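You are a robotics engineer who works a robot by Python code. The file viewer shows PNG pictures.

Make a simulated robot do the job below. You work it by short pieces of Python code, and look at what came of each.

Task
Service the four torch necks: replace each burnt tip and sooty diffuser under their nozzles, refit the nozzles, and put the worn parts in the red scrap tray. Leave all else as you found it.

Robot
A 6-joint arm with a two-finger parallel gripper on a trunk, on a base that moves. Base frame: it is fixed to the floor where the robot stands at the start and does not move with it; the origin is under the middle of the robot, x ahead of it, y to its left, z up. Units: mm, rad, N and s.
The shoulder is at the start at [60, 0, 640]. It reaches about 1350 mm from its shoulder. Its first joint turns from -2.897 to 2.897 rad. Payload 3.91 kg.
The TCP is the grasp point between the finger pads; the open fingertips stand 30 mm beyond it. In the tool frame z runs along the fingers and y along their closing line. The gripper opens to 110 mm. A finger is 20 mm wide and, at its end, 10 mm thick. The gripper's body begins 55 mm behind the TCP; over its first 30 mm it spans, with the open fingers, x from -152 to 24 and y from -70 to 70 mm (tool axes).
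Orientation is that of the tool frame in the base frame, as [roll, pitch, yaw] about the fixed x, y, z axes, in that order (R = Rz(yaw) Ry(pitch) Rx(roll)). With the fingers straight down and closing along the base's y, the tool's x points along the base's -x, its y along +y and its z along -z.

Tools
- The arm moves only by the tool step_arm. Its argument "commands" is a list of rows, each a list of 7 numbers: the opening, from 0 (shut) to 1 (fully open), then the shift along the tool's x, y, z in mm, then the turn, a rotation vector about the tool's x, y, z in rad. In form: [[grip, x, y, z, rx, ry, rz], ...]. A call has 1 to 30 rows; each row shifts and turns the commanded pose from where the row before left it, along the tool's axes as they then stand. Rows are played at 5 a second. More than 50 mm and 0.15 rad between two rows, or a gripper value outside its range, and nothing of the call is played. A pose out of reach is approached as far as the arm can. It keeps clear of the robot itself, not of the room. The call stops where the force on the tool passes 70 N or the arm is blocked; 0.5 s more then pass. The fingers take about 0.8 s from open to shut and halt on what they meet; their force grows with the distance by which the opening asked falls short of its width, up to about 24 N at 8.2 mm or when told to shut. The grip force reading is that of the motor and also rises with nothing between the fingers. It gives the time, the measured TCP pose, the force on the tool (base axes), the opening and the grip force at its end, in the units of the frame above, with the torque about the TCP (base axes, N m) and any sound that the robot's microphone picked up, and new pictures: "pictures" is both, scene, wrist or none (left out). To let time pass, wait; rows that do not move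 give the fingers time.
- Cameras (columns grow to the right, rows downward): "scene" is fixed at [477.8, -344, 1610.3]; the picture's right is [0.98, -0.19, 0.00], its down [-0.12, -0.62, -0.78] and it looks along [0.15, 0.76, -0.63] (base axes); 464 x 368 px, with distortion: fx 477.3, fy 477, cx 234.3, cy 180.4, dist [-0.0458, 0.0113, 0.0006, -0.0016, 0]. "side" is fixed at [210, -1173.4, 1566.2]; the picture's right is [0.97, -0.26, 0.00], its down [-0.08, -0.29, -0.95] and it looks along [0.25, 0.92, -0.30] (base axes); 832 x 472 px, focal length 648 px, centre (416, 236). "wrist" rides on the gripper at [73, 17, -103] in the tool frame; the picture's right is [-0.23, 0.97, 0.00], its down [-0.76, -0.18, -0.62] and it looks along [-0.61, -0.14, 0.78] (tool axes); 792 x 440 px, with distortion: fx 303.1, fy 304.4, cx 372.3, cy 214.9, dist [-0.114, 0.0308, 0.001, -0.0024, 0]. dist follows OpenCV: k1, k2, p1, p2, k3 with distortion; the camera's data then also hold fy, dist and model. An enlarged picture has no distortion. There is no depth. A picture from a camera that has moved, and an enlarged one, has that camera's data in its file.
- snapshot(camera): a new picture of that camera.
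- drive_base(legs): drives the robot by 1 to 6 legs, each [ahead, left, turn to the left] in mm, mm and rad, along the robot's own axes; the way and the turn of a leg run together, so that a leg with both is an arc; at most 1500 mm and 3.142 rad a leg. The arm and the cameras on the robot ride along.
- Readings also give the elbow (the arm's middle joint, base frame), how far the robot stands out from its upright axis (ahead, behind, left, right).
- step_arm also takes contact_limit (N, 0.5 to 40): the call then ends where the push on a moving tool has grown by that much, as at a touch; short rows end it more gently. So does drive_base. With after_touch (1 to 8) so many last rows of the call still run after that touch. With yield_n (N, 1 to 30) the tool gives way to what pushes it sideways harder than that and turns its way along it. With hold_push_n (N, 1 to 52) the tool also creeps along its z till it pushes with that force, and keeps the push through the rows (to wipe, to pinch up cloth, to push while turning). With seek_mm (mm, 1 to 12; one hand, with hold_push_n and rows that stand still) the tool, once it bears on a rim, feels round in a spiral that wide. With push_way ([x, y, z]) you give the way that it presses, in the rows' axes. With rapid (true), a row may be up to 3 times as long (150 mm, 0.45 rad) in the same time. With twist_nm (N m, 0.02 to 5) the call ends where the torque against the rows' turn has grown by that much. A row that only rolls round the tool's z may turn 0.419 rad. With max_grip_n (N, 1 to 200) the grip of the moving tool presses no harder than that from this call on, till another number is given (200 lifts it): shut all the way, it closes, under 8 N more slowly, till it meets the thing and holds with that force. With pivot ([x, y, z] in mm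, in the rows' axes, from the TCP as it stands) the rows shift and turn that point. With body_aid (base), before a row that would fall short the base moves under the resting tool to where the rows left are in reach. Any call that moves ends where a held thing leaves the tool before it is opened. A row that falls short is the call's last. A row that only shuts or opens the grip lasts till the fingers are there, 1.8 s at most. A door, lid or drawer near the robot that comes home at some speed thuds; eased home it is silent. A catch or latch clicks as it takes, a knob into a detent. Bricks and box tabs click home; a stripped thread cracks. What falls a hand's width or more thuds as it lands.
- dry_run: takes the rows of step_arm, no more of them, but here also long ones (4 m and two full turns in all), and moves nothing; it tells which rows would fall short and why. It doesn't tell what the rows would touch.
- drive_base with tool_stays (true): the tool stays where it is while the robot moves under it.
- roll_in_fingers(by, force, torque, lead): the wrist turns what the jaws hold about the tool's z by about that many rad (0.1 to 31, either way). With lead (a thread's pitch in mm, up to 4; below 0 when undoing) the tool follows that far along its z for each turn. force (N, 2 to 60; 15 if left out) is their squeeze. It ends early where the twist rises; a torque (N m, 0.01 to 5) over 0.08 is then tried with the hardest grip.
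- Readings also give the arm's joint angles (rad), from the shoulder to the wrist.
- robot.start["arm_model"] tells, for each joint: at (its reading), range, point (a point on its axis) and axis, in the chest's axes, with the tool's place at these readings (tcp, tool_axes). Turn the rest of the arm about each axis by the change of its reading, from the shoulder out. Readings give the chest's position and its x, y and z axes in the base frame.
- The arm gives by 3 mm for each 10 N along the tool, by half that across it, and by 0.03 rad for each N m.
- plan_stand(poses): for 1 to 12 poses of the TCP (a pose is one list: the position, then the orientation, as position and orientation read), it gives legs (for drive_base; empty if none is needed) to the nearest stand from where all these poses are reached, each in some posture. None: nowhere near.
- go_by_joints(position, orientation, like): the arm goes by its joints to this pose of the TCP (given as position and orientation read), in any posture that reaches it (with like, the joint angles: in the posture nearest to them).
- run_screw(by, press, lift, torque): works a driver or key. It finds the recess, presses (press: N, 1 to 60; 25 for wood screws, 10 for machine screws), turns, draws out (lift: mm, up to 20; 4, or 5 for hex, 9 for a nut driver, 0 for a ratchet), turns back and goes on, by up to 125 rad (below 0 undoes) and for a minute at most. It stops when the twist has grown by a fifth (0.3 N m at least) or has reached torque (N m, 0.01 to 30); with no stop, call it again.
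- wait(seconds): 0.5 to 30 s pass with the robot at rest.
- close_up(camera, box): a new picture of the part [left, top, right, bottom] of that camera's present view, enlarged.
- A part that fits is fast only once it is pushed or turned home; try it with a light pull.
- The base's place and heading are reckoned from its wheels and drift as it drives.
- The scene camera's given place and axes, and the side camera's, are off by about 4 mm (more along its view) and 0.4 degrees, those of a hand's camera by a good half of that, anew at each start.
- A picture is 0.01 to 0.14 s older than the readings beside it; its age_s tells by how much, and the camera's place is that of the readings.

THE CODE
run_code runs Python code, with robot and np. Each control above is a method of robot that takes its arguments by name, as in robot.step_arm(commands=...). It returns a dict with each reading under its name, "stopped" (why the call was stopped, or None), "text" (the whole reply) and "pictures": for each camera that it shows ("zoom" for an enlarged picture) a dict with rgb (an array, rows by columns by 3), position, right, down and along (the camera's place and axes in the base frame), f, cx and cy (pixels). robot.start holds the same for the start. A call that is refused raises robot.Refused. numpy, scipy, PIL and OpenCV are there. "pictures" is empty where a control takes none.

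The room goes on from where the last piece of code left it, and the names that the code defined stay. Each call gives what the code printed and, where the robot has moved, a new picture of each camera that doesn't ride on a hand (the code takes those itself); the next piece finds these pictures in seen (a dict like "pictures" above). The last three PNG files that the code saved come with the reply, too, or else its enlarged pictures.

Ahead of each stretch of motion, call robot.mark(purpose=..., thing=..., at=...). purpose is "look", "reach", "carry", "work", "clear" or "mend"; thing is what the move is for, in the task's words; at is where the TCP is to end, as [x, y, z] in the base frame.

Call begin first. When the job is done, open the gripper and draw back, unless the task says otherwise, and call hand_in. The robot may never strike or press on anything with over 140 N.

Request:
begin()

```text
The code runs in /workdir/runs/start0.
t: 0.0
position: [368.4, 435.5, 1178.8]
orientation: [3.138, -0.002, -3.141]
ft_force: [-0.5, -0.2, -0.5]
wrist_torque: [0.02, 0.01, 0.0]
gripper_width: 109.9
grip_force: 0.1
joint angles: [-0.956, -0.073, 0.0, 1.449, 0.002, 1.763, 0.956]
elbow: [63.9, 0.1, 1234.8]
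robot x, y, heading: [1.6, -2.5, -0.006]
stands out: [523.0, 305.0, 506.0, 305.0]
chest position: [61.0, 0.0, 638.6]
chest axes: [[1.0, 0.0, -0.0019], [0.0, 1.0, -0.0014], [0.0019, 0.0014, 1.0]]
at 0 s; pictures: scene, side
```

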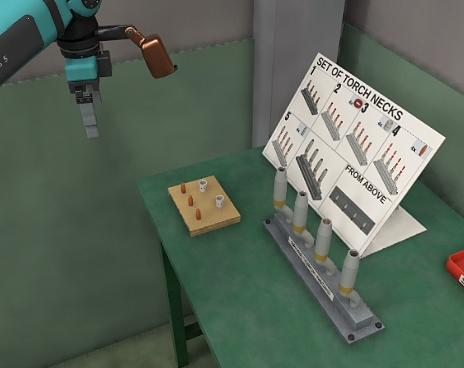

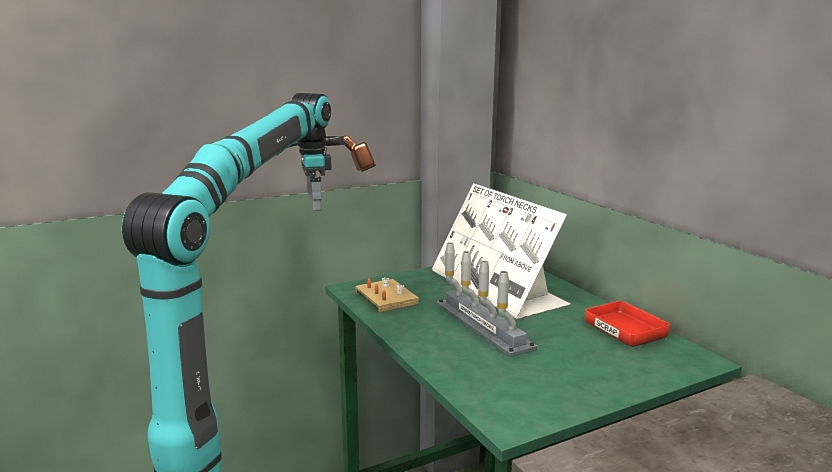

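```python
import pprint
s=robot.start
print({k:(v if k not in('pictures',) else list(v)) for k,v in s.items()})
from PIL import Image
def sv(r,name,key='zoom'):
    p=r['pictures'][key]; Image.fromarray(p['rgb']).save(name); print(name,p['rgb'].shape,{k:v for k,v in p.items() if k!='rgb'}); return p
z1=sv(robot.close_up(camera='scene',box=[255,45,455,265]),'a.png')
z2=sv(robot.close_up(camera='scene',box=[160,165,250,240]),'b.png')
z3=sv(robot.close_up(camera='scene',box=[250,155,400,350]),'c.png')
```

```text
{'stopped': None, 'text': 't: 0.0\nposition: [368.4, 435.5, 1178.8]\norientation: [3.138, -0.002, -3.141]\nft_force: [-0.5, -0.2, -0.5]\nwrist_torque: [0.02, 0.01, 0.0]\ngripper_width: 109.9\ngrip_force: 0.1\njoint angles: [-0.956, -0.073, 0.0, 1.449, 0.002, 1.763, 0.956]\nelbow: [63.9, 0.1, 1234.8]\nrobot x, y, heading: [1.6, -2.5, -0.006]\nstands out: [523.0, 305.0, 506.0, 305.0]\nchest position: [61.0, 0.0, 638.6]\nchest axes: [[1.0, 0.0, -0.0019], [0.0, 1.0, -0.0014], [0.0019, 0.0014, 1.0]]', 't': 0.0, 'position': [368.4, 435.5, 1178.8], 'orientation': [3.138, -0.002, -3.141], 'ft_force': [-0.5, -0.2, -0.5], 'wrist_torque': [0.02, 0.01, 0.0], 'gripper_width': 109.9, 'grip_force': 0.1, 'joint angles': [-0.956, -0.073, 0.0, 1.449, 0.002, 1.763, 0.956], 'elbow': [63.9, 0.1, 1234.8], 'robot x, y, heading': [1.6, -2.5, -0.006], 'stands out': [523.0, 305.0, 506.0, 305.0], 'chest position': [61.0, 0.0, 638.6], 'chest axes': [[1.0, 0.0, -0.0019], [0.0, 1.0, -0.0014], [0.0019, 0.0014, 1.0]], 'pictures': ['scene', 'wrist', 'side'], 'arm_model': {'at': [-0.95627, -0.07278, 0.0, 1.44915, 0.0014, 1.76208, 0.95627], 'range': [[-2.86234, 2.86234], [-1.46608, 2.05949], [0.0, 0.0], [0.03491, 2.56563], [-2.86234, 2.86234], [-2.00713, 2.00713], [-3.00197, 3.00197]], 'point': [[-0.9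, -0.7, -149.4], [-1.2, -0.9, 0.6], [-9.0, -11.7, 178.0], [-0.6, 0.8, 595.2], [93.2, 133.8, 674.8], [303.5, 432.0, 747.5], [303.7, 432.3, 677.5]], 'axis': [[0.0019, 0.0014, -1.0], [-0.817, 0.5766, -0.0008], [0.0, 0.0, 0.0], [-0.817, 0.5766, -0.0008], [0.5653, 0.8014, 0.1954], [-0.8172, 0.5764, 0.0005], [0.0027, 0.0047, -1.0]], 'slides': [False, False, False, False, False, False, False], 'tcp': [304.1, 432.9, 542.5], 'tool_axes': [[-1.0, -0.0002, -0.0027], [-0.0002, 1.0, 0.0047], [0.0027, 0.0047, -1.0]]}}
a.png (374, 464, 3) {'position': array([ 477.8, -344. , 1610.3]), 'right': array([ 0.9813, -0.1924,  0.    ]), 'down': array([-0.1213, -0.6187, -0.7762]), 'along': array([ 0.1494,  0.7617, -0.6304]), 'f': 799.4, 'cx': 63.0, 'cy': 230.3, 'age_s': 0.053}
b.png (374, 464, 3) {'position': array([ 477.8, -344. , 1610.3]), 'right': array([ 0.9813, -0.1924,  0.    ]), 'down': array([-0.1213, -0.6187, -0.7762]), 'along': array([ 0.1494,  0.7617, -0.6304]), 'f': 2374.4, 'cx': 377.9, 'cy': 76.8, 'age_s': 0.053}
c.png (374, 464, 3) {'position': array([ 477.8, -344. , 1610.3]), 'right': array([ 0.9813, -0.1924,  0.    ]), 'down': array([-0.1213, -0.6187, -0.7762]), 'along': array([ 0.1494,  0.7617, -0.6304]), 'f': 904.5, 'cx': 58.0, 'cy': 48.4, 'age_s': 0.053}
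at 0 s; pictures: a.png, b.png, c.png
```

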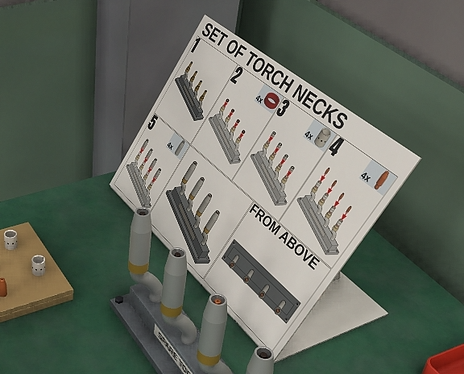

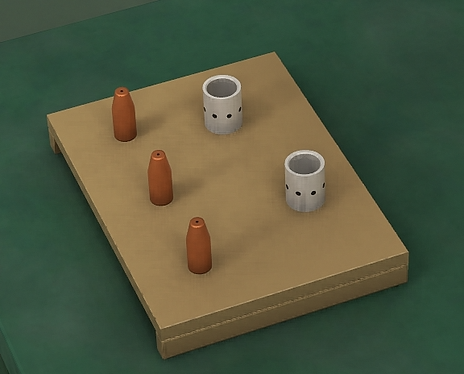

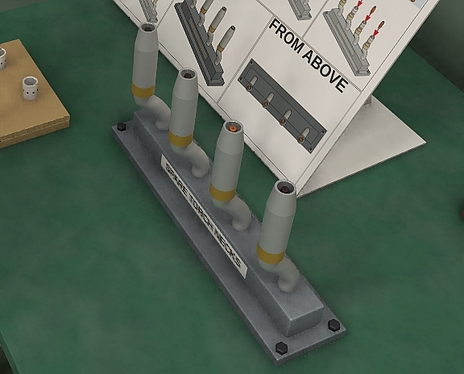

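```python
z=sv(robot.close_up(camera='side',box=[425,178,575,322]),'a.png')
z=sv(robot.close_up(camera='scene',box=[295,60,375,150]),'b.png')
z=sv(robot.close_up(camera='scene',box=[345,100,440,200]),'c.png')
```

```text
a.png (472, 832, 3) {'position': array([  210. , -1173.4,  1566.2]), 'right': array([ 0.9662, -0.2579,  0.    ]), 'down': array([-0.077 , -0.2885, -0.9544]), 'along': array([ 0.2461,  0.9221, -0.2986]), 'f': 2125.3, 'cx': 140.7, 'cy': 190.1, 'age_s': 0.051}
b.png (374, 464, 3) {'position': array([ 477.8, -344. , 1610.3]), 'right': array([ 0.9813, -0.1924,  0.    ]), 'down': array([-0.1213, -0.6187, -0.7762]), 'along': array([ 0.1494,  0.7617, -0.6304]), 'f': 1960.2, 'cx': -184.4, 'cy': 498.9, 'age_s': 0.053}
c.png (374, 464, 3) {'position': array([ 477.8, -344. , 1610.3]), 'right': array([ 0.9813, -0.1924,  0.    ]), 'down': array([-0.1213, -0.6187, -0.7762]), 'along': array([ 0.1494,  0.7617, -0.6304]), 'f': 1763.7, 'cx': -357.9, 'cy': 300.6, 'age_s': 0.053}
at 0 s; pictures: a.png, b.png, c.png
```

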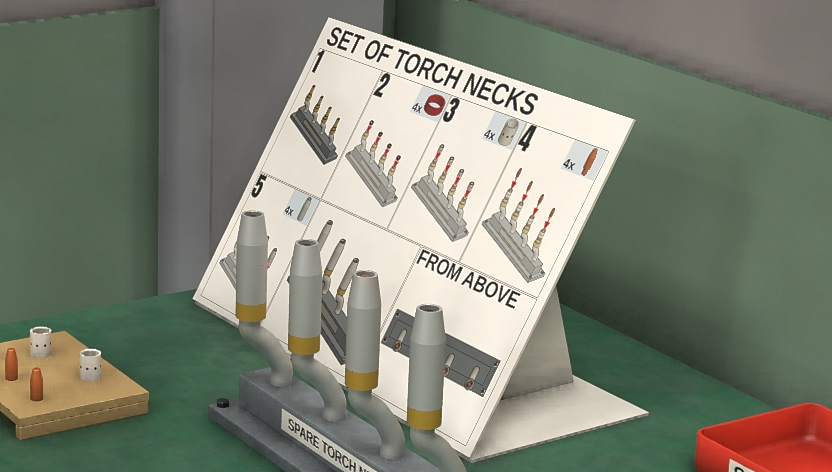

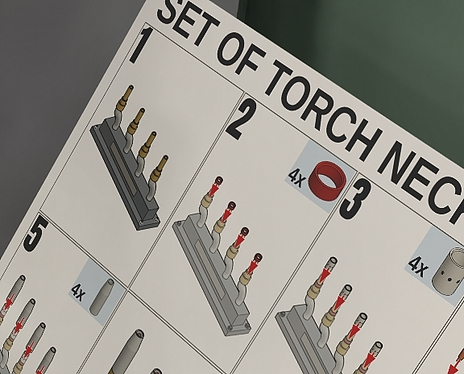

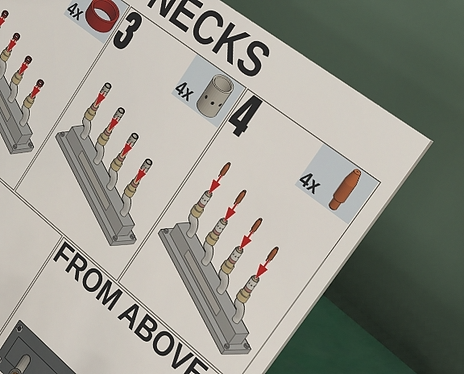

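```python
z=sv(robot.close_up(camera='scene',box=[262,108,345,200]),'a.png')
z=sv(robot.close_up(camera='side',box=[340,230,690,380]),'b.png')
w=sv(robot.start,'c.png','wrist')
```

```text
a.png (374, 464, 3) {'position': array([ 477.8, -344. , 1610.3]), 'right': array([ 0.9813, -0.1924,  0.    ]), 'down': array([-0.1213, -0.6187, -0.7762]), 'along': array([ 0.1494,  0.7617, -0.6304]), 'f': 1928.5, 'cx': -48.7, 'cy': 294.1, 'age_s': 0.053}
b.png (472, 832, 3) {'position': array([  210. , -1173.4,  1566.2]), 'right': array([ 0.9662, -0.2579,  0.    ]), 'down': array([-0.077 , -0.2885, -0.9544]), 'along': array([ 0.2461,  0.9221, -0.2986]), 'f': 1541.4, 'cx': 180.7, 'cy': 72.0, 'age_s': 0.051}
c.png (440, 792, 3) {'position': array([ 295.4,  452.6, 1282.5]), 'right': array([0.2284, 0.9736, 0.0019]), 'down': array([ 0.762 , -0.18  ,  0.6221]), 'along': array([ 0.606 , -0.1406, -0.783 ]), 'f': 303.1, 'cx': 372.3, 'cy': 214.9, 'fy': 304.4, 'dist': array([-0.114 ,  0.0308,  0.001 , -0.0024,  0.    ]), 'model': 'radial', 'age_s': 0.044}
at 0 s; pictures: a.png, b.png, c.png
```

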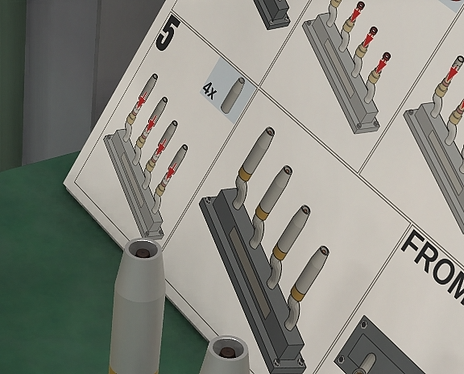

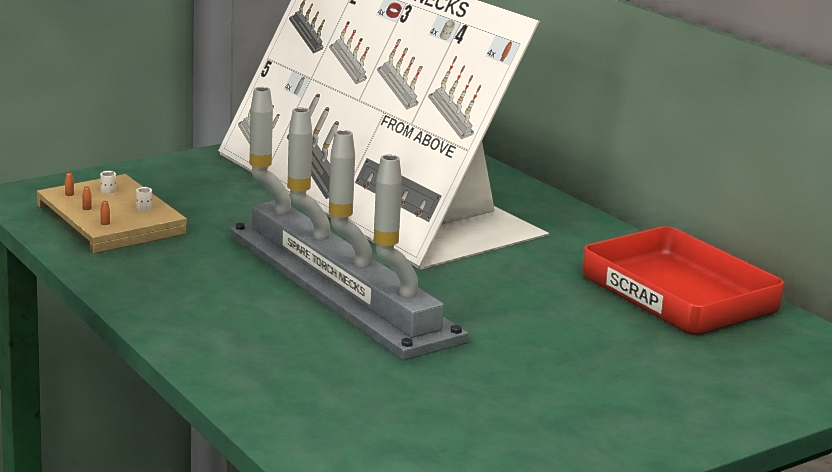

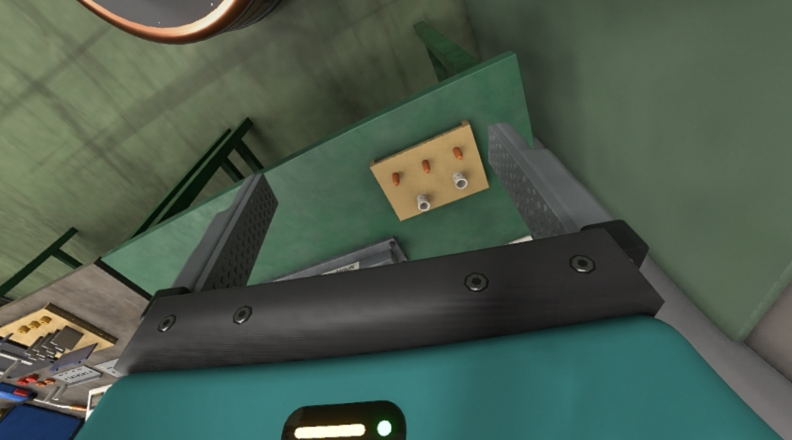

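```python
import cv2
from scipy.spatial.transform import Rotation as Rot
def ray(p,u,v):
    fy=p.get('fy',p['f'])
    if 'dist' in p and p['dist'] is not None:
        K=np.array([[p['f'],0,p['cx']],[0,fy,p['cy']],[0,0,1.]])
        xy=cv2.undistortPointsIter(np.array([[[u,v]]],float),K,np.array(p['dist'],float),None,None,(3,100,1e-9))[0,0]
    else: xy=np.array([(u-p['cx'])/p['f'],(v-p['cy'])/fy])
    d=np.array(p['along'])+xy[0]*np.array(p['right'])+xy[1]*np.array(p['down'])
    return np.array(p['position'],float),d/np.linalg.norm(d)
def proj(p,X):
    X=np.atleast_2d(np.array(X,float))-p['position']
    c=np.stack([X@p['right'],X@p['down'],X@p['along']],1)
    fy=p.get('fy',p['f'])
    K=np.array([[p['f'],0,p['cx']],[0,fy,p['cy']],[0,0,1.]])
    d=np.array(p['dist'],float) if 'dist' in p else np.zeros(5)
    return cv2.projectPoints(c,np.zeros(3),np.zeros(3),K,d)[0][:,0]
def tri(*rays):
    A=np.zeros((3,3));b=np.zeros(3)
    for o,d in rays:
        M=np.eye(3)-np.outer(d,d);A+=M;b+=M@o
    X=np.linalg.solve(A,b)
    return X,[float(np.linalg.norm(np.cross(X-o,d))) for o,d in rays]
def onz(r,z):
    o,d=r; return o+d*(z-o[2])/d[2]
def up(p,name,k=2):
    im=Image.fromarray(p['rgb']); im=im.resize((im.width*k,im.height*k),Image.LANCZOS); im.save(name)
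np.set_printoptions(precision=2,suppress=True)
S1=robot.close_up(camera='scene',box=[262,160,339,240])['pictures']['zoom']; up(S1,'a.png')
S2=robot.close_up(camera='scene',box=[300,212,377,300])['pictures']['zoom']; up(S2,'b.png')
D1=robot.close_up(camera='side',box=[410,236,549,340])['pictures']['zoom']; up(D1,'c.png')
for p in (S1,S2,D1): print(p['f'],p['cx'],p['cy'])
```

```text
2222.0 -77.3 95.1
2007.8 -209.2 -133.3
2942.8 127.8 0.0
at 0 s; pictures: a.png, b.png, c.png
```

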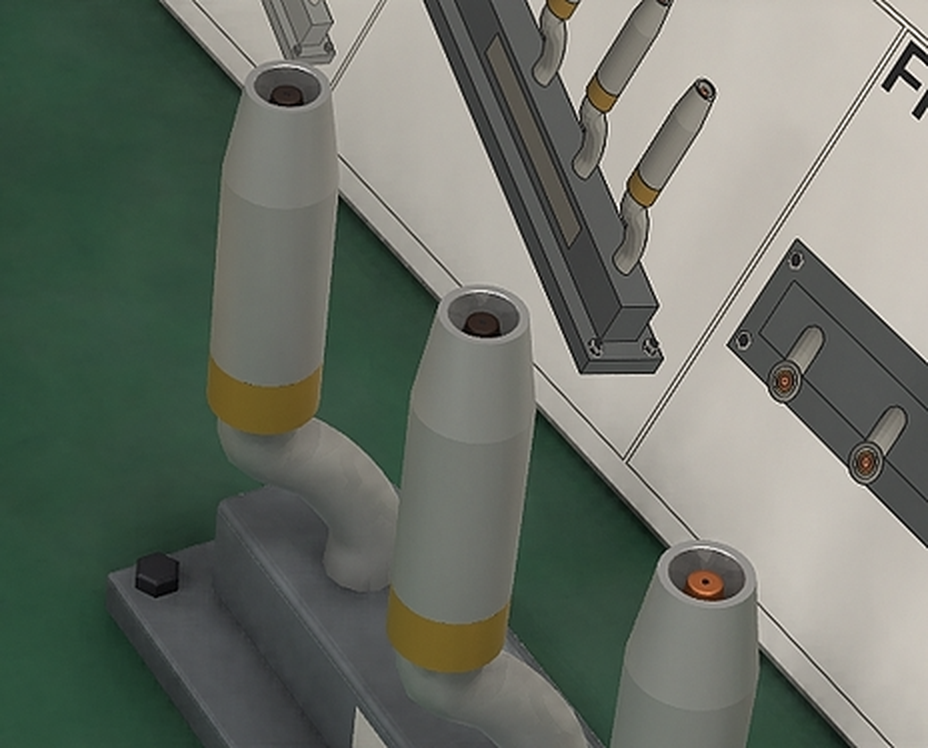

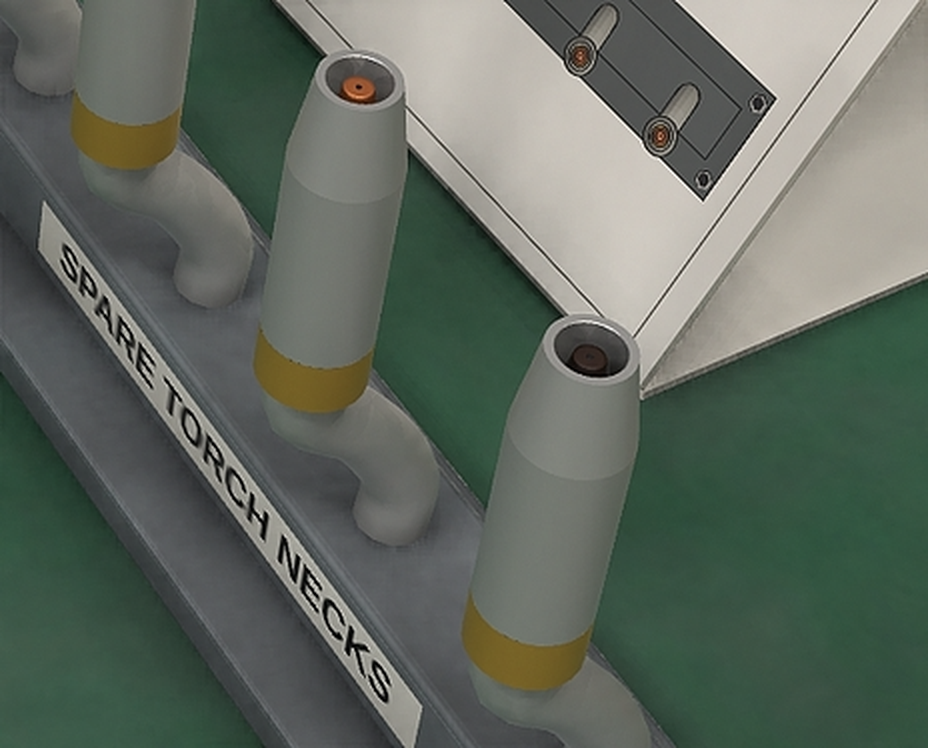

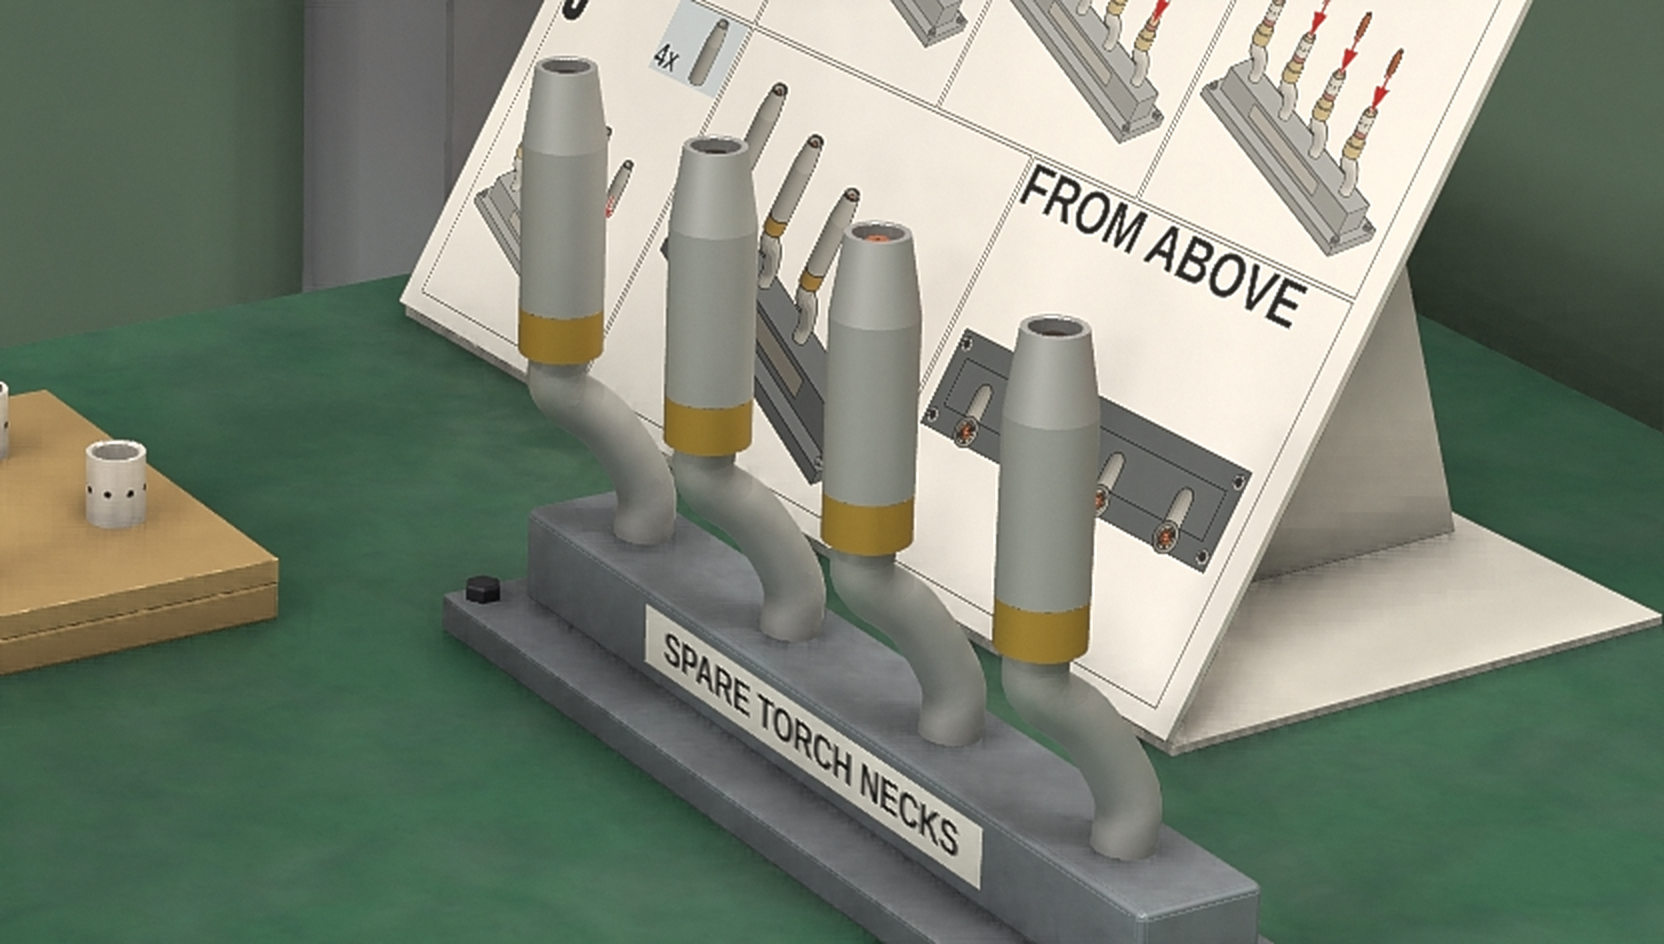

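```python
def r2(p,u,v,k=2): return ray(p,(u+.5)/k-.5,(v+.5)/k-.5)
tops=[(r2(S1,288,85),r2(D1,566,66)),(r2(S1,484,314),r2(D1,715.5,145.5)),(r2(S2,360,77),r2(D1,879,232)),(r2(S2,592,346),r2(D1,1055,326))]
NT=[]
for t in tops:
    X,e=tri(*t);NT.append(X);print(X,e)
NT=np.array(NT);print(np.diff(NT,axis=0),np.linalg.norm(np.diff(NT,axis=0),axis=1))
print('bolt',tri(r2(S1,157,567),r2(D1,483,583)))
B1=robot.close_up(camera='scene',box=[165,170,243,235])['pictures']['zoom']; up(B1,'a.png')
B2=robot.close_up(camera='side',box=[320,250,459,329])['pictures']['zoom']; up(B2,'b.png')
T2=robot.close_up(camera='side',box=[560,280,699,359])['pictures']['zoom']; up(T2,'c.png')
```

```text
[ 709.95  357.28 1043.44] [0.6844987997362583, 0.6844987997362567]
[ 728.08  279.33 1043.31] [0.7472125132703878, 0.7472125132704914]
[ 747.06  203.23 1042.4 ] [0.9774387779054414, 0.9774387779053018]
[ 765.28  125.58 1042.17] [0.8503760065810188, 0.8503760065809742]
[[ 18.13 -77.95  -0.14]
 [ 18.98 -76.1   -0.91]
 [ 18.22 -77.64  -0.23]] [80.04 78.44 79.75]
bolt (array([700.2 , 399.05, 866.79]), [0.45827688293770297, 0.45827688293745683])
at 0 s; pictures: a.png, b.png, c.png
```

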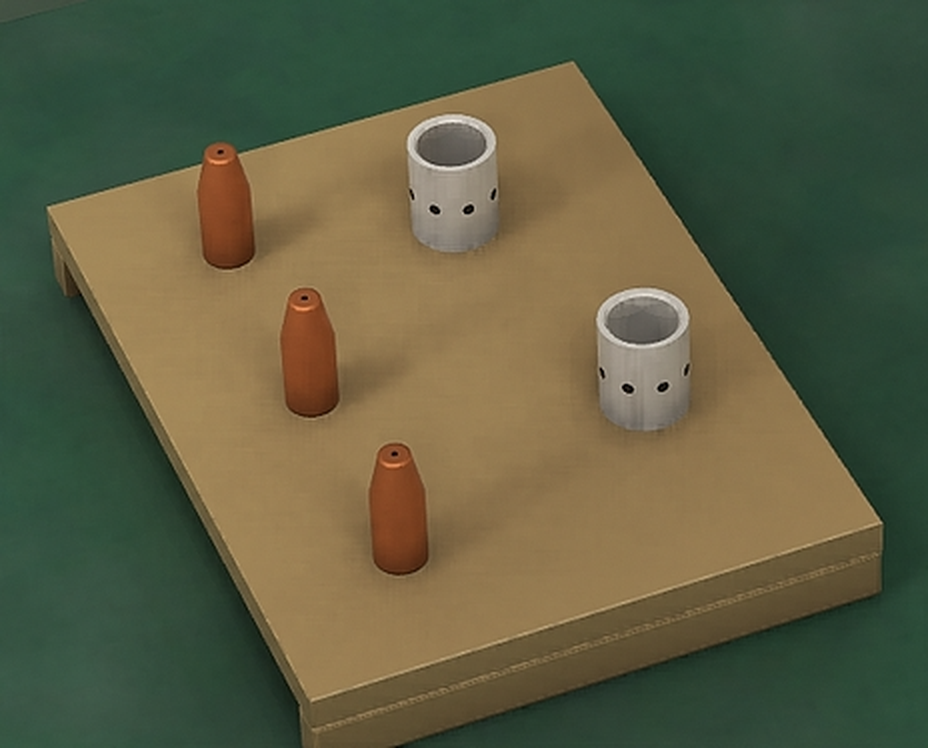

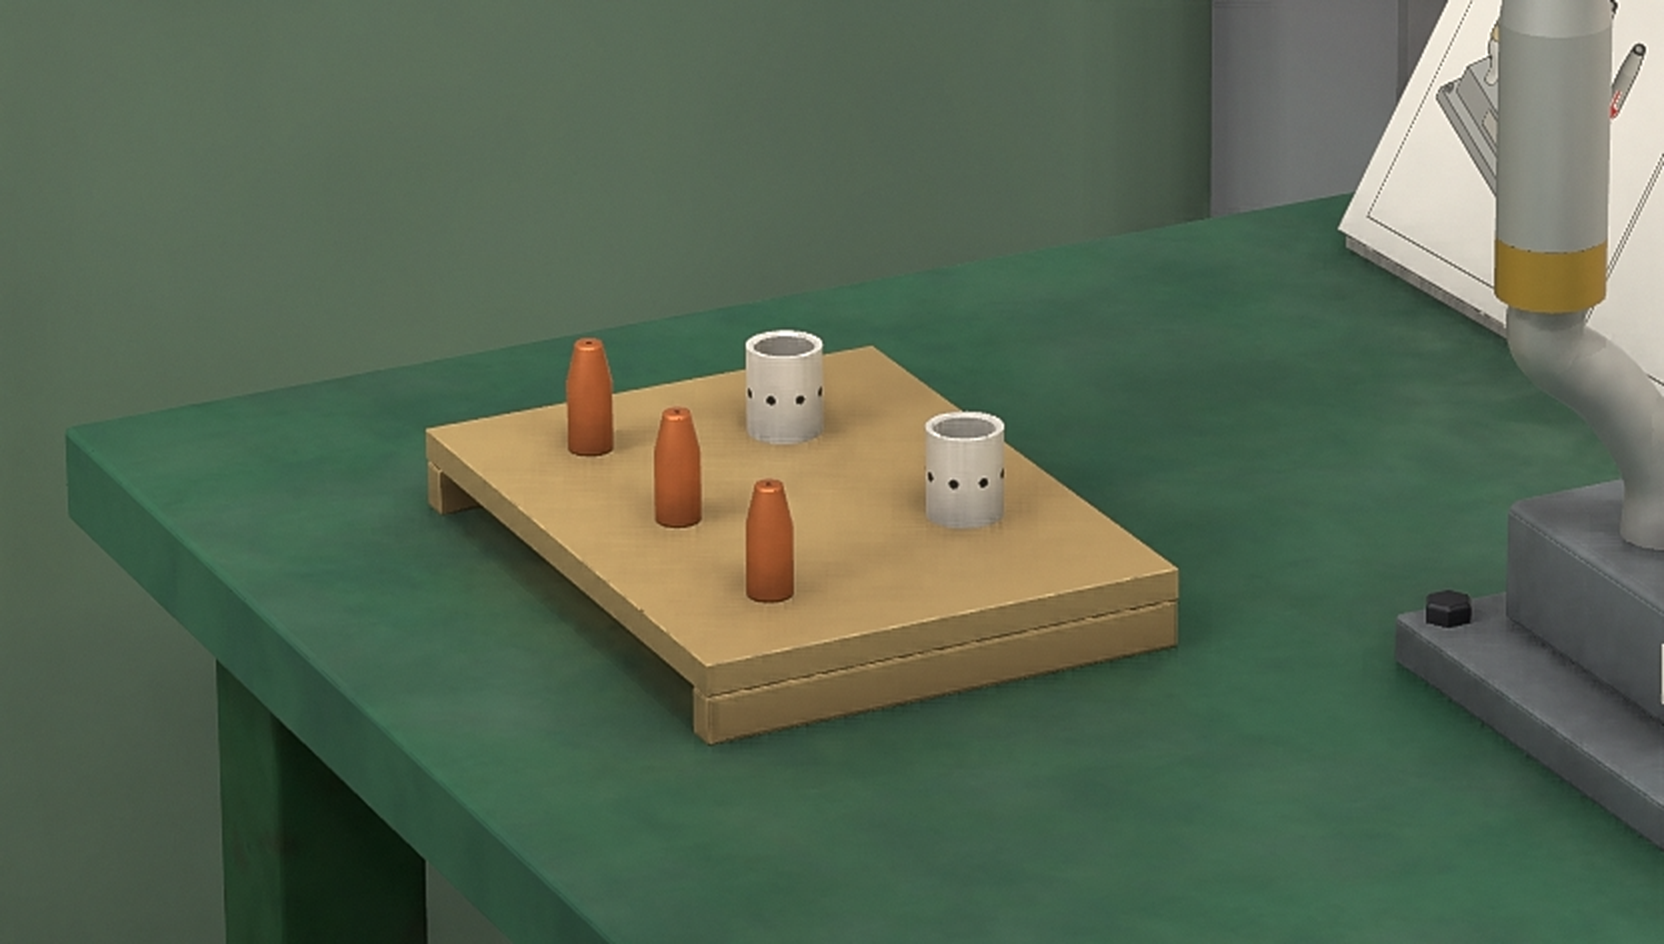

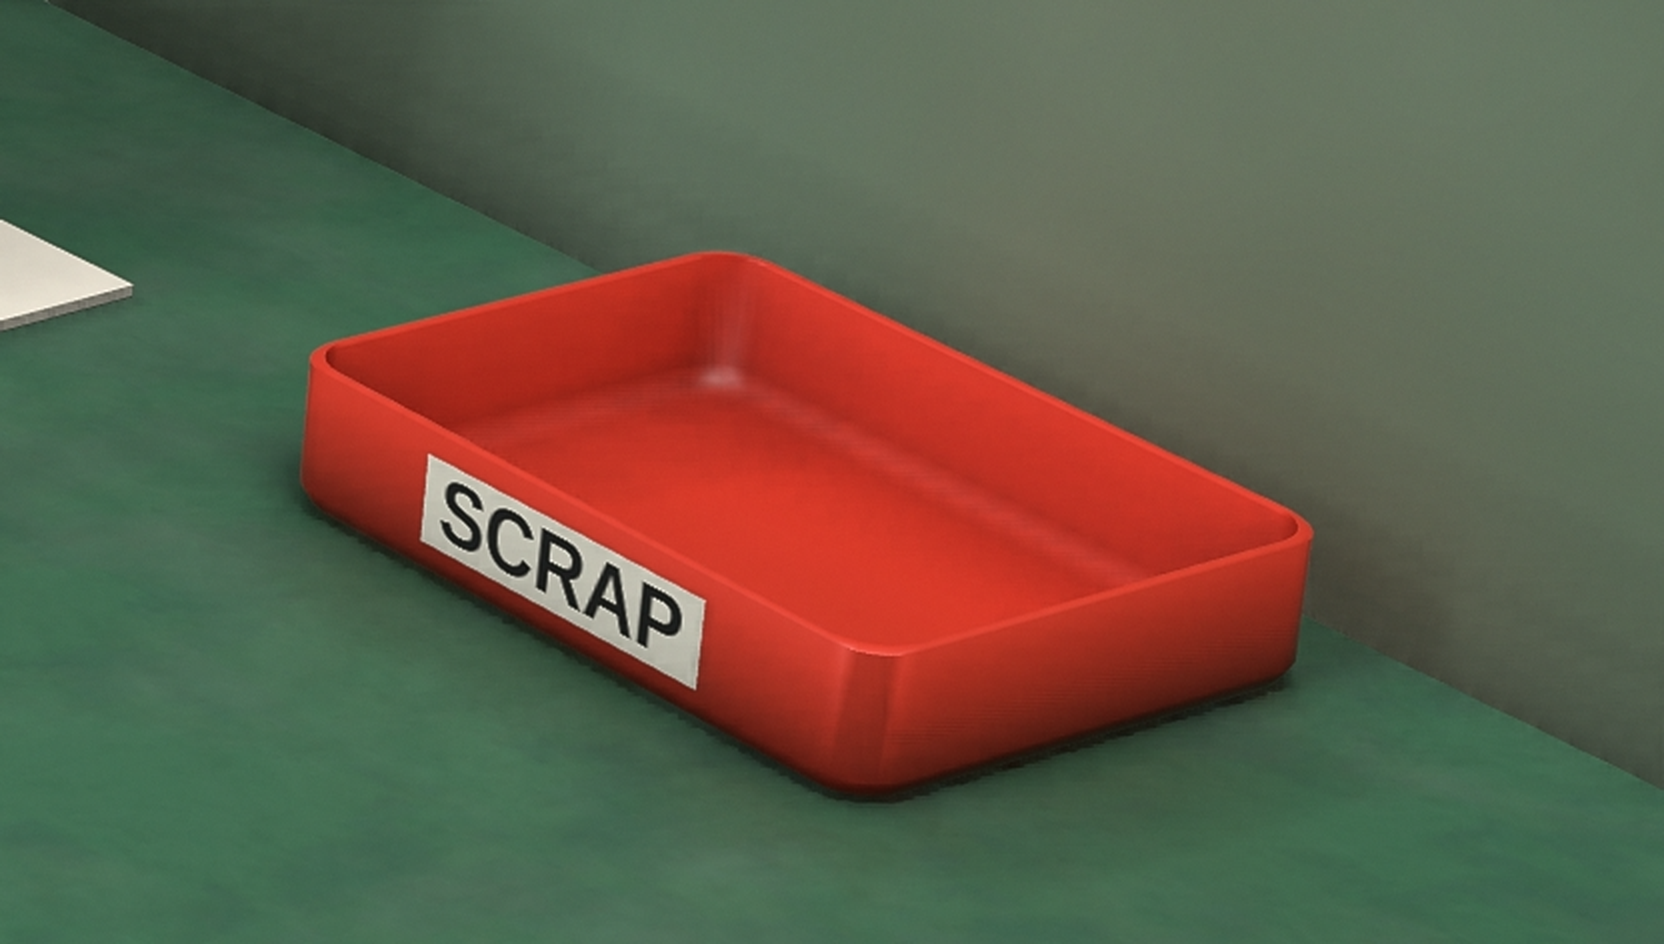

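```python
W1=robot.close_up(camera='wrist',box=[360,115,500,225])['pictures']['zoom']; up(W1,'a.png')
print({k:v for k,v in W1.items() if k!='rgb'})
pts={'tipA':((220,152),(589,343)),'tipB':((304,298),(677,411)),'tipC':((394.5,454),(769,484)),
'difA':((451.5,141),(784.5,344)),'difB':((643,317),(965,426)),
'c1':((48,207),(427,430)),'c2':((573,61),(872,346)),'c3':((882,523),(1178,569)),'c4':((311,701),(707,666)),'c3b':((881,590),(1177,645))}
P={}
for k,(a,b) in pts.items():
    P[k],e=tri(r2(B1,*a),r2(B2,*b)); print(k,P[k],e)
sc=robot.start['pictures']['scene']; sd=robot.start['pictures']['side']
print('card TL',tri(ray(sc,319,52),ray(sd,473,183)))
print('card TR',tri(ray(sc,446,138),ray(sd,566,214)))
print('card BL',tri(ray(sc,262,152),ray(sd,432,268)))
print('card BR',tri(ray(sc,361,257),ray(sd,518,318)))
print('table corner',tri(ray(sc,137,180),ray(sd,326,286)))
for q in [(310,355),(720,252),(1312,530),(875,655)]:
    print('tray top',onz(r2(T2,*q),885))
for q in [(302,495),(875,798),(1295,668)]:
    print('tray bot',onz(r2(T2,*q),850))
```

```text
{'position': array([ 295.4,  452.6, 1282.5]), 'right': array([0.23, 0.97, 0.  ]), 'down': array([ 0.76, -0.18,  0.62]), 'along': array([ 0.61, -0.14, -0.78]), 'f': 1177.5, 'cx': 162.4, 'cy': 400.8, 'age_s': 0.044}
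tipA [525.78 528.06 899.22] [0.21868951543443102, 0.21868951543441803]
tipB [537.1  479.32 899.36] [0.2521049840958952, 0.2521049840959702]
tipC [548.59 431.4  898.72] [0.2287370909111889, 0.22873709091152766]
difA [573.46 528.96 893.87] [0.28878873674468775, 0.28878873674477257]
difB [603.07 467.56 893.36] [0.35177707593850505, 0.3517770759384258]
c1 [490.08 550.48 871.93] [0.027158401843946866, 0.027158401843940444]
c2 [606.1  577.98 871.76] [0.2631250639571738, 0.26312506395741647]
c3 [642.69 423.52 870.84] [0.4034286134041744, 0.4034286134039115]
c4 [526.46 396.17 871.1 ] [0.1140587250176496, 0.1140587250174282]
c3b [642.91 425.   851.21] [0.3636914198954621, 0.3636914198956142]
card TL (array([ 897.32,  706.62, 1116.91]), [0.22331798140360984, 0.22331798140358264])
card TR (array([1007.64,  300.49, 1116.2 ]), [0.352743460011201, 0.3527434600112867])
card BL (array([752.32, 665.66, 861.07]), [0.5824085689239201, 0.5824085689236793])
card BR (array([872.82, 270.4 , 849.76]), [0.6632699303188342, 0.6632699303188684])
table corner (array([415.18, 624.61, 850.19]), [1.530261828677889, 1.5302618286780063])
tray top [1030.61  201.93  885.  ]
tray top [1147.1   229.23  885.  ]
tray top [1185.17   69.38  885.  ]
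tray top [1065.84   41.46  885.  ]
tray bot [1033.67  205.47  850.  ]
tray bot [1073.27   46.88  850.  ]
tray bot [1190.55   76.04  850.  ]
at 0 s; pictures: a.png
```

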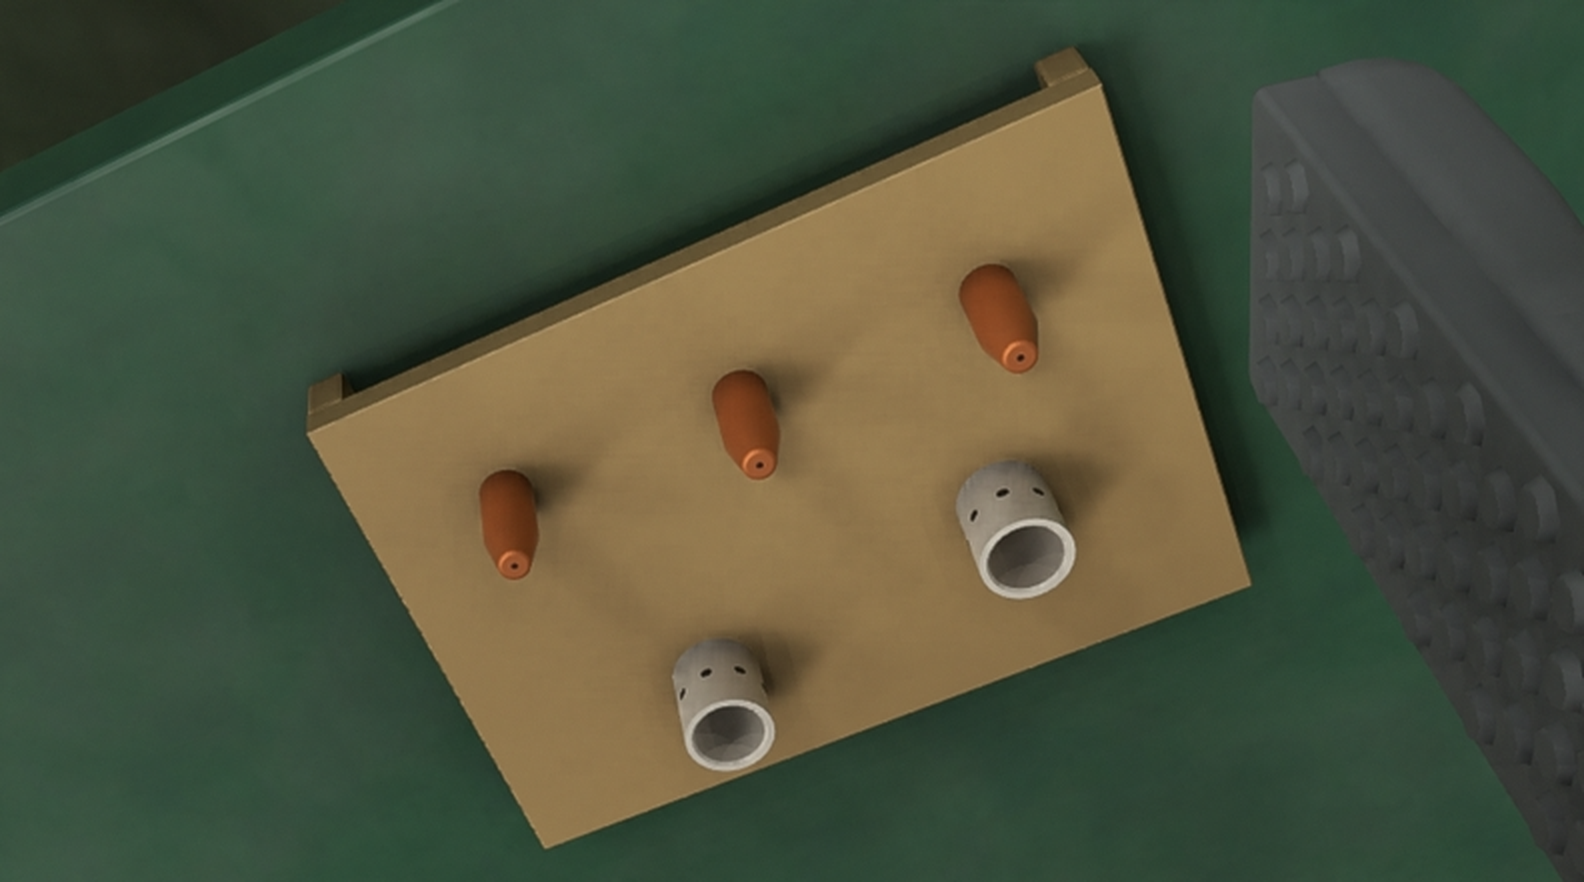

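```python
G1=robot.close_up(camera='scene',box=[40,10,190,145])['pictures']['zoom']; up(G1,'a.png')
G2=robot.close_up(camera='side',box=[270,120,400,220])['pictures']['zoom']; up(G2,'b.png',1)
a=robot.close_up(camera='scene',box=[285,65,350,125])['pictures']['zoom']
b=robot.close_up(camera='scene',box=[262,112,327,172])['pictures']['zoom']
im=np.hstack([a['rgb'],b['rgb']]); Image.fromarray(im).resize((im.shape[1]*2,im.shape[0]*2),Image.LANCZOS).save('c.png')
def RR(r): return Rot.from_euler('xyz',r['orientation']).as_matrix()
R0=RR(robot.start);p0=np.array(robot.start['position'])
for q in [(0,0,0),(10,55,30),(-10,55,30),(10,-55,30),(-10,-55,30)]:
    print(q,proj(G1,p0+R0@q)*2+.5,proj(G2,p0+R0@q))
```

```text
(0, 0, 0) [[332.17 530.27]] [[309.04 348.3 ]]
(10, 55, 30) [[324.85 529.13]] [[282.3  379.04]]
(-10, 55, 30) [[383.45 523.64]] [[318.58 376.82]]
(10, -55, 30) [[311.26 702.87]] [[304.1  429.97]]
(-10, -55, 30) [[375.82 696.2 ]] [[342.6  427.45]]
at 0 s; pictures: a.png, b.png, c.png
```

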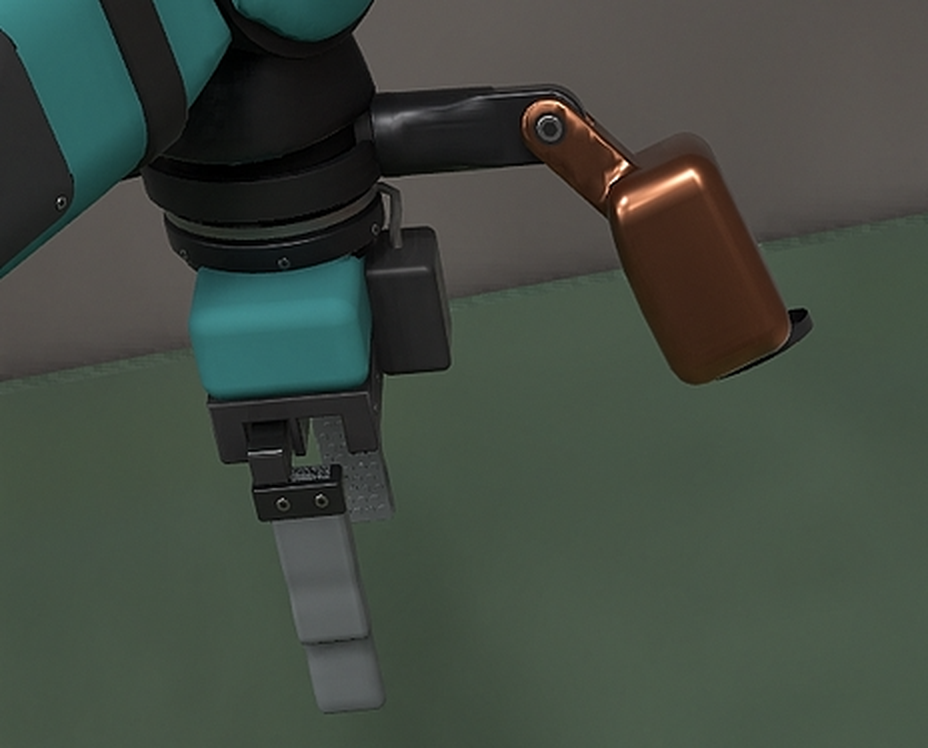

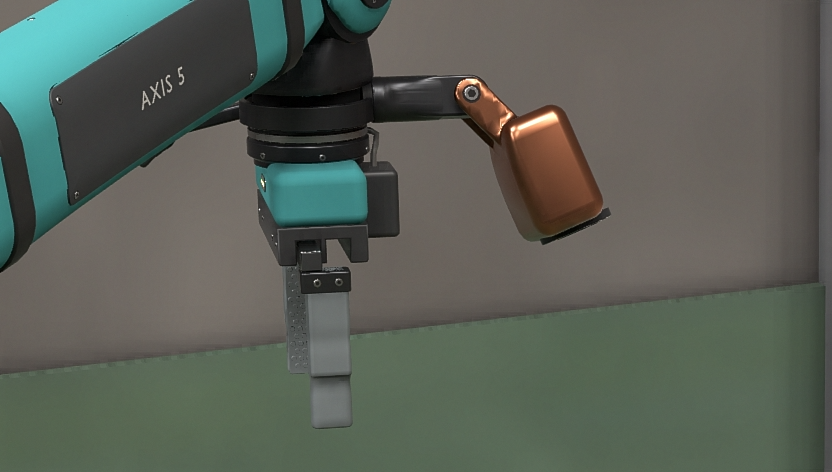

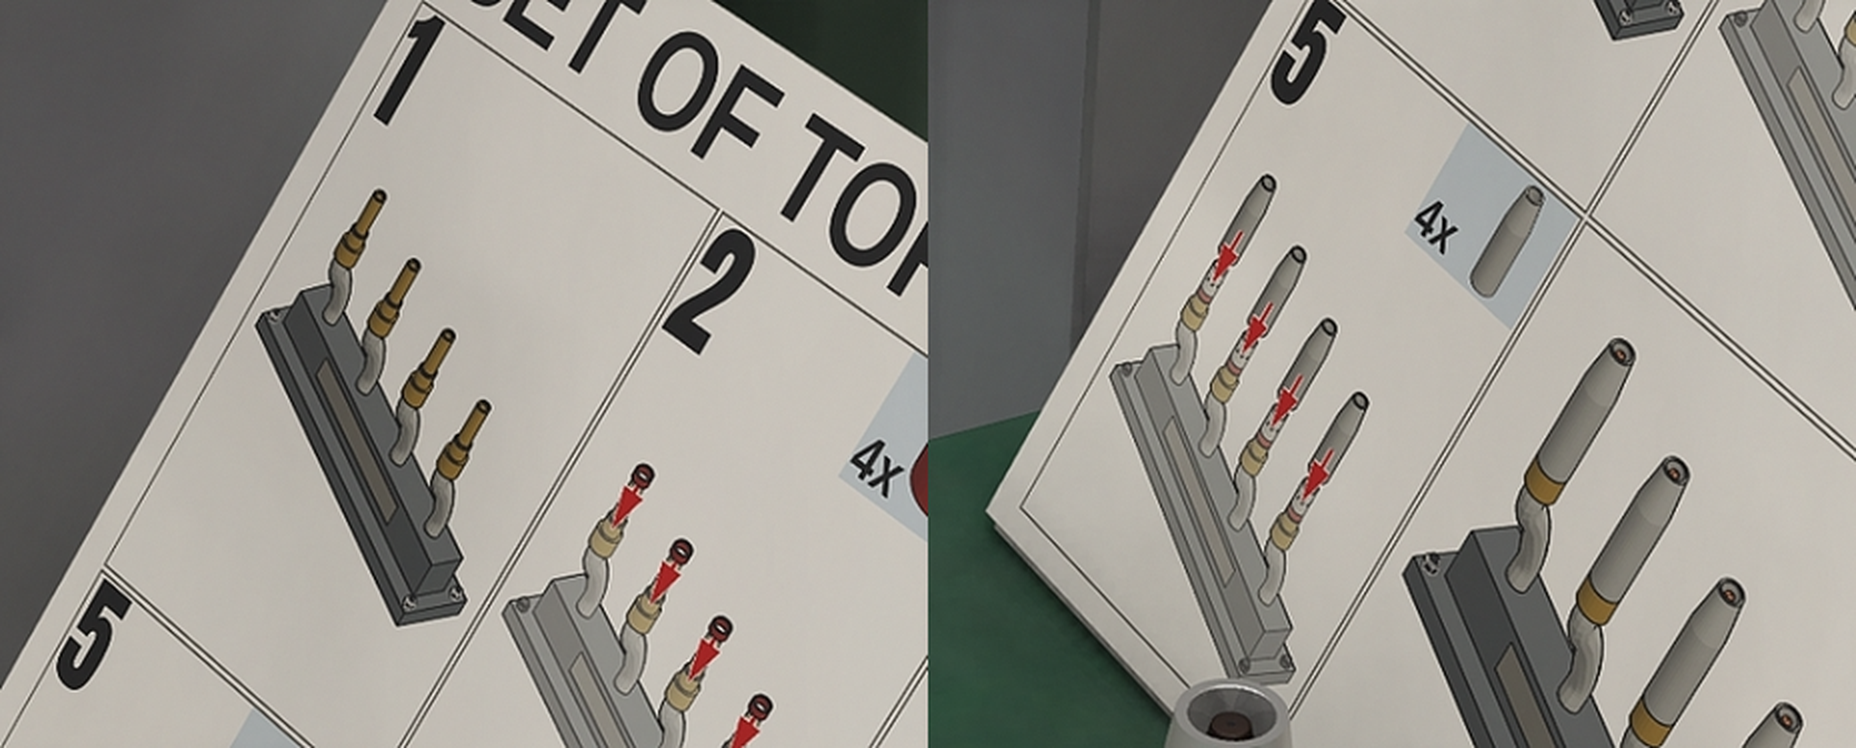

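```python
wp={'tipA':(1020,357.5),'tipB':(759.5,465),'tipC':(514,566),'difA':(1027,558),'difB':(729,735),'c1':(1101,85),'c2':(1250,585),'c3':(545,849),'c4':(307,433)}
for k,q in wp.items():
    print(k,P[k],onz(r2(W1,*q),P[k][2]),tri(r2(W1,*q),r2(B1,*pts[k][0]),r2(B2,*pts[k][1])))
def Rdown(az):   # tool -x points to azimuth az (deg)
    a=np.radians(az); x=-np.array([np.cos(a),np.sin(a),0]); z=np.array([0,0,-1.]); return np.stack([x,np.cross(z,x),z],1)
from scipy.interpolate import PchipInterpolator
ST={'p':p0.copy(),'R':R0.copy(),'g':1.0,'last':robot.start}
def mkrows(pts,R1=None,g=None,vmax=45,wmax=0.12,blend=25,p=None,R=None,g0=None,nmin=2,rot_end=0.85,g_span=(0,0.8)):
    p=ST['p'] if p is None else np.array(p,float); R=ST['R'] if R is None else R; g0=ST['g'] if g0 is None else g0
    g=g0 if g is None else g; R1=R if R1 is None else R1
    W=[p]+[np.array(q,float) for q in pts]
    path=[W[0]]
    for i in range(1,len(W)-1):
        a,b,c=W[i-1],W[i],W[i+1]; la,lc=np.linalg.norm(b-a),np.linalg.norm(c-b)
        bl=blend[i-1] if hasattr(blend,'__len__') else blend
        r=min(bl,la*(1 if i==1 else .5),lc*(1 if i==len(W)-2 else .5))
        s=b+(a-b)/max(la,1e-9)*r; e=b+(c-b)/max(lc,1e-9)*r
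        for t in np.linspace(0,1,15): path.append((1-t)**2*s+2*t*(1-t)*b+t*t*e)
    path.append(W[-1]); path=np.array(path)
    L=np.r_[0,np.cumsum(np.linalg.norm(np.diff(path,axis=0),axis=1)+1e-9)]
    rv=Rot.from_matrix(R.T@R1).as_rotvec(); ang=np.linalg.norm(rv)
    n=nmin
    while True:
        v=np.array([min(1,(i+.7)/2.5,(n-i-.4)/3.0) for i in range(n)]); s=np.cumsum(v)/v.sum()
        fr=np.clip(s/rot_end,0,1)
        if L[-1]*v.max()/v.sum()<=vmax and ang*np.diff(np.r_[0,fr]).max()<=wmax: break
        n+=1
    rows=[];pc,Rc=p,R
    for si,f in zip(s,fr):
        q=np.array([np.interp(si*L[-1],L,path[:,k]) for k in range(3)]); Rn=R@Rot.from_rotvec(rv*f).as_matrix()
        gi=g0+(g-g0)*np.clip((si-g_span[0])/(g_span[1]-g_span[0]),0,1)
        rows.append([float(np.clip(gi,0,1))]+list(map(float,Rc.T@(q-pc)))+list(map(float,Rot.from_matrix(Rc.T@Rn).as_rotvec()))); pc,Rc=q,Rn
    return rows,pc,Rc,g
AZ=13.3
for tgt in [(707,357,1100),(1090,135,905),(1070,150,920),(525,528,905),(762,125,1130)]:
    rows,_,_,_=mkrows([tgt],Rdown(AZ))
    print(tgt,len(rows),robot.dry_run(commands=rows)['text'])
```

```text
tipA [525.78 528.06 899.22] [520.94 529.52 899.22] (array([525.06, 530.5 , 897.03]), [2.4606671393507034, 0.7035075523828679, 1.790151629416099])
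tipB [537.1  479.32 899.36] [532.32 481.03 899.36] (array([536.42, 481.56, 897.24]), [2.3861641573633037, 0.653215607336864, 1.761563522977631])
tipC [548.59 431.4  898.72] [544.18 432.38 898.72] (array([547.84, 432.58, 897.22]), [2.2789503865464997, 0.7668782407515392, 1.533638214685698])
difA [573.46 528.96 893.87] [568.46 529.76 893.87] (array([572.82, 530.81, 891.91]), [2.464816131972887, 0.7468879745412224, 1.737593626818402])
difB [603.07 467.56 893.36] [598.51 467.88 893.36] (array([602.4 , 468.4 , 891.98]), [2.2621057652411274, 0.776460003119029, 1.5340834099332439])
c1 [490.08 550.48 871.93] [485.18 551.84 871.93] (array([489.11, 552.91, 869.78]), [2.681392461867202, 0.9828888938231971, 1.7928495951835053])
c2 [606.1  577.98 871.76] [601.37 578.95 871.76] (array([605.71, 580.35, 869.58]), [2.202258269010282, 0.5721921496210699, 1.6456854872225828])
c3 [642.69 423.52 870.84] [638.69 424.09 870.84] (array([642.18, 424.27, 869.6 ]), [1.9138800570322558, 0.589024531928261, 1.3912107567620478])
c4 [526.46 396.17 871.1 ] [521.91 396.55 871.1 ] (array([525.42, 396.65, 869.99]), [2.5724539522201657, 1.0945543250335343, 1.5055664183798674])
(707, 357, 1100) 11 every row is in reach
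(1090, 135, 905) 21 every row is in reach
(1070, 150, 920) 21 every row is in reach
(525, 528, 905) 10 every row is in reach
(762, 125, 1130) 14 every row is in reach
at 0 s; pictures: scene, side
```

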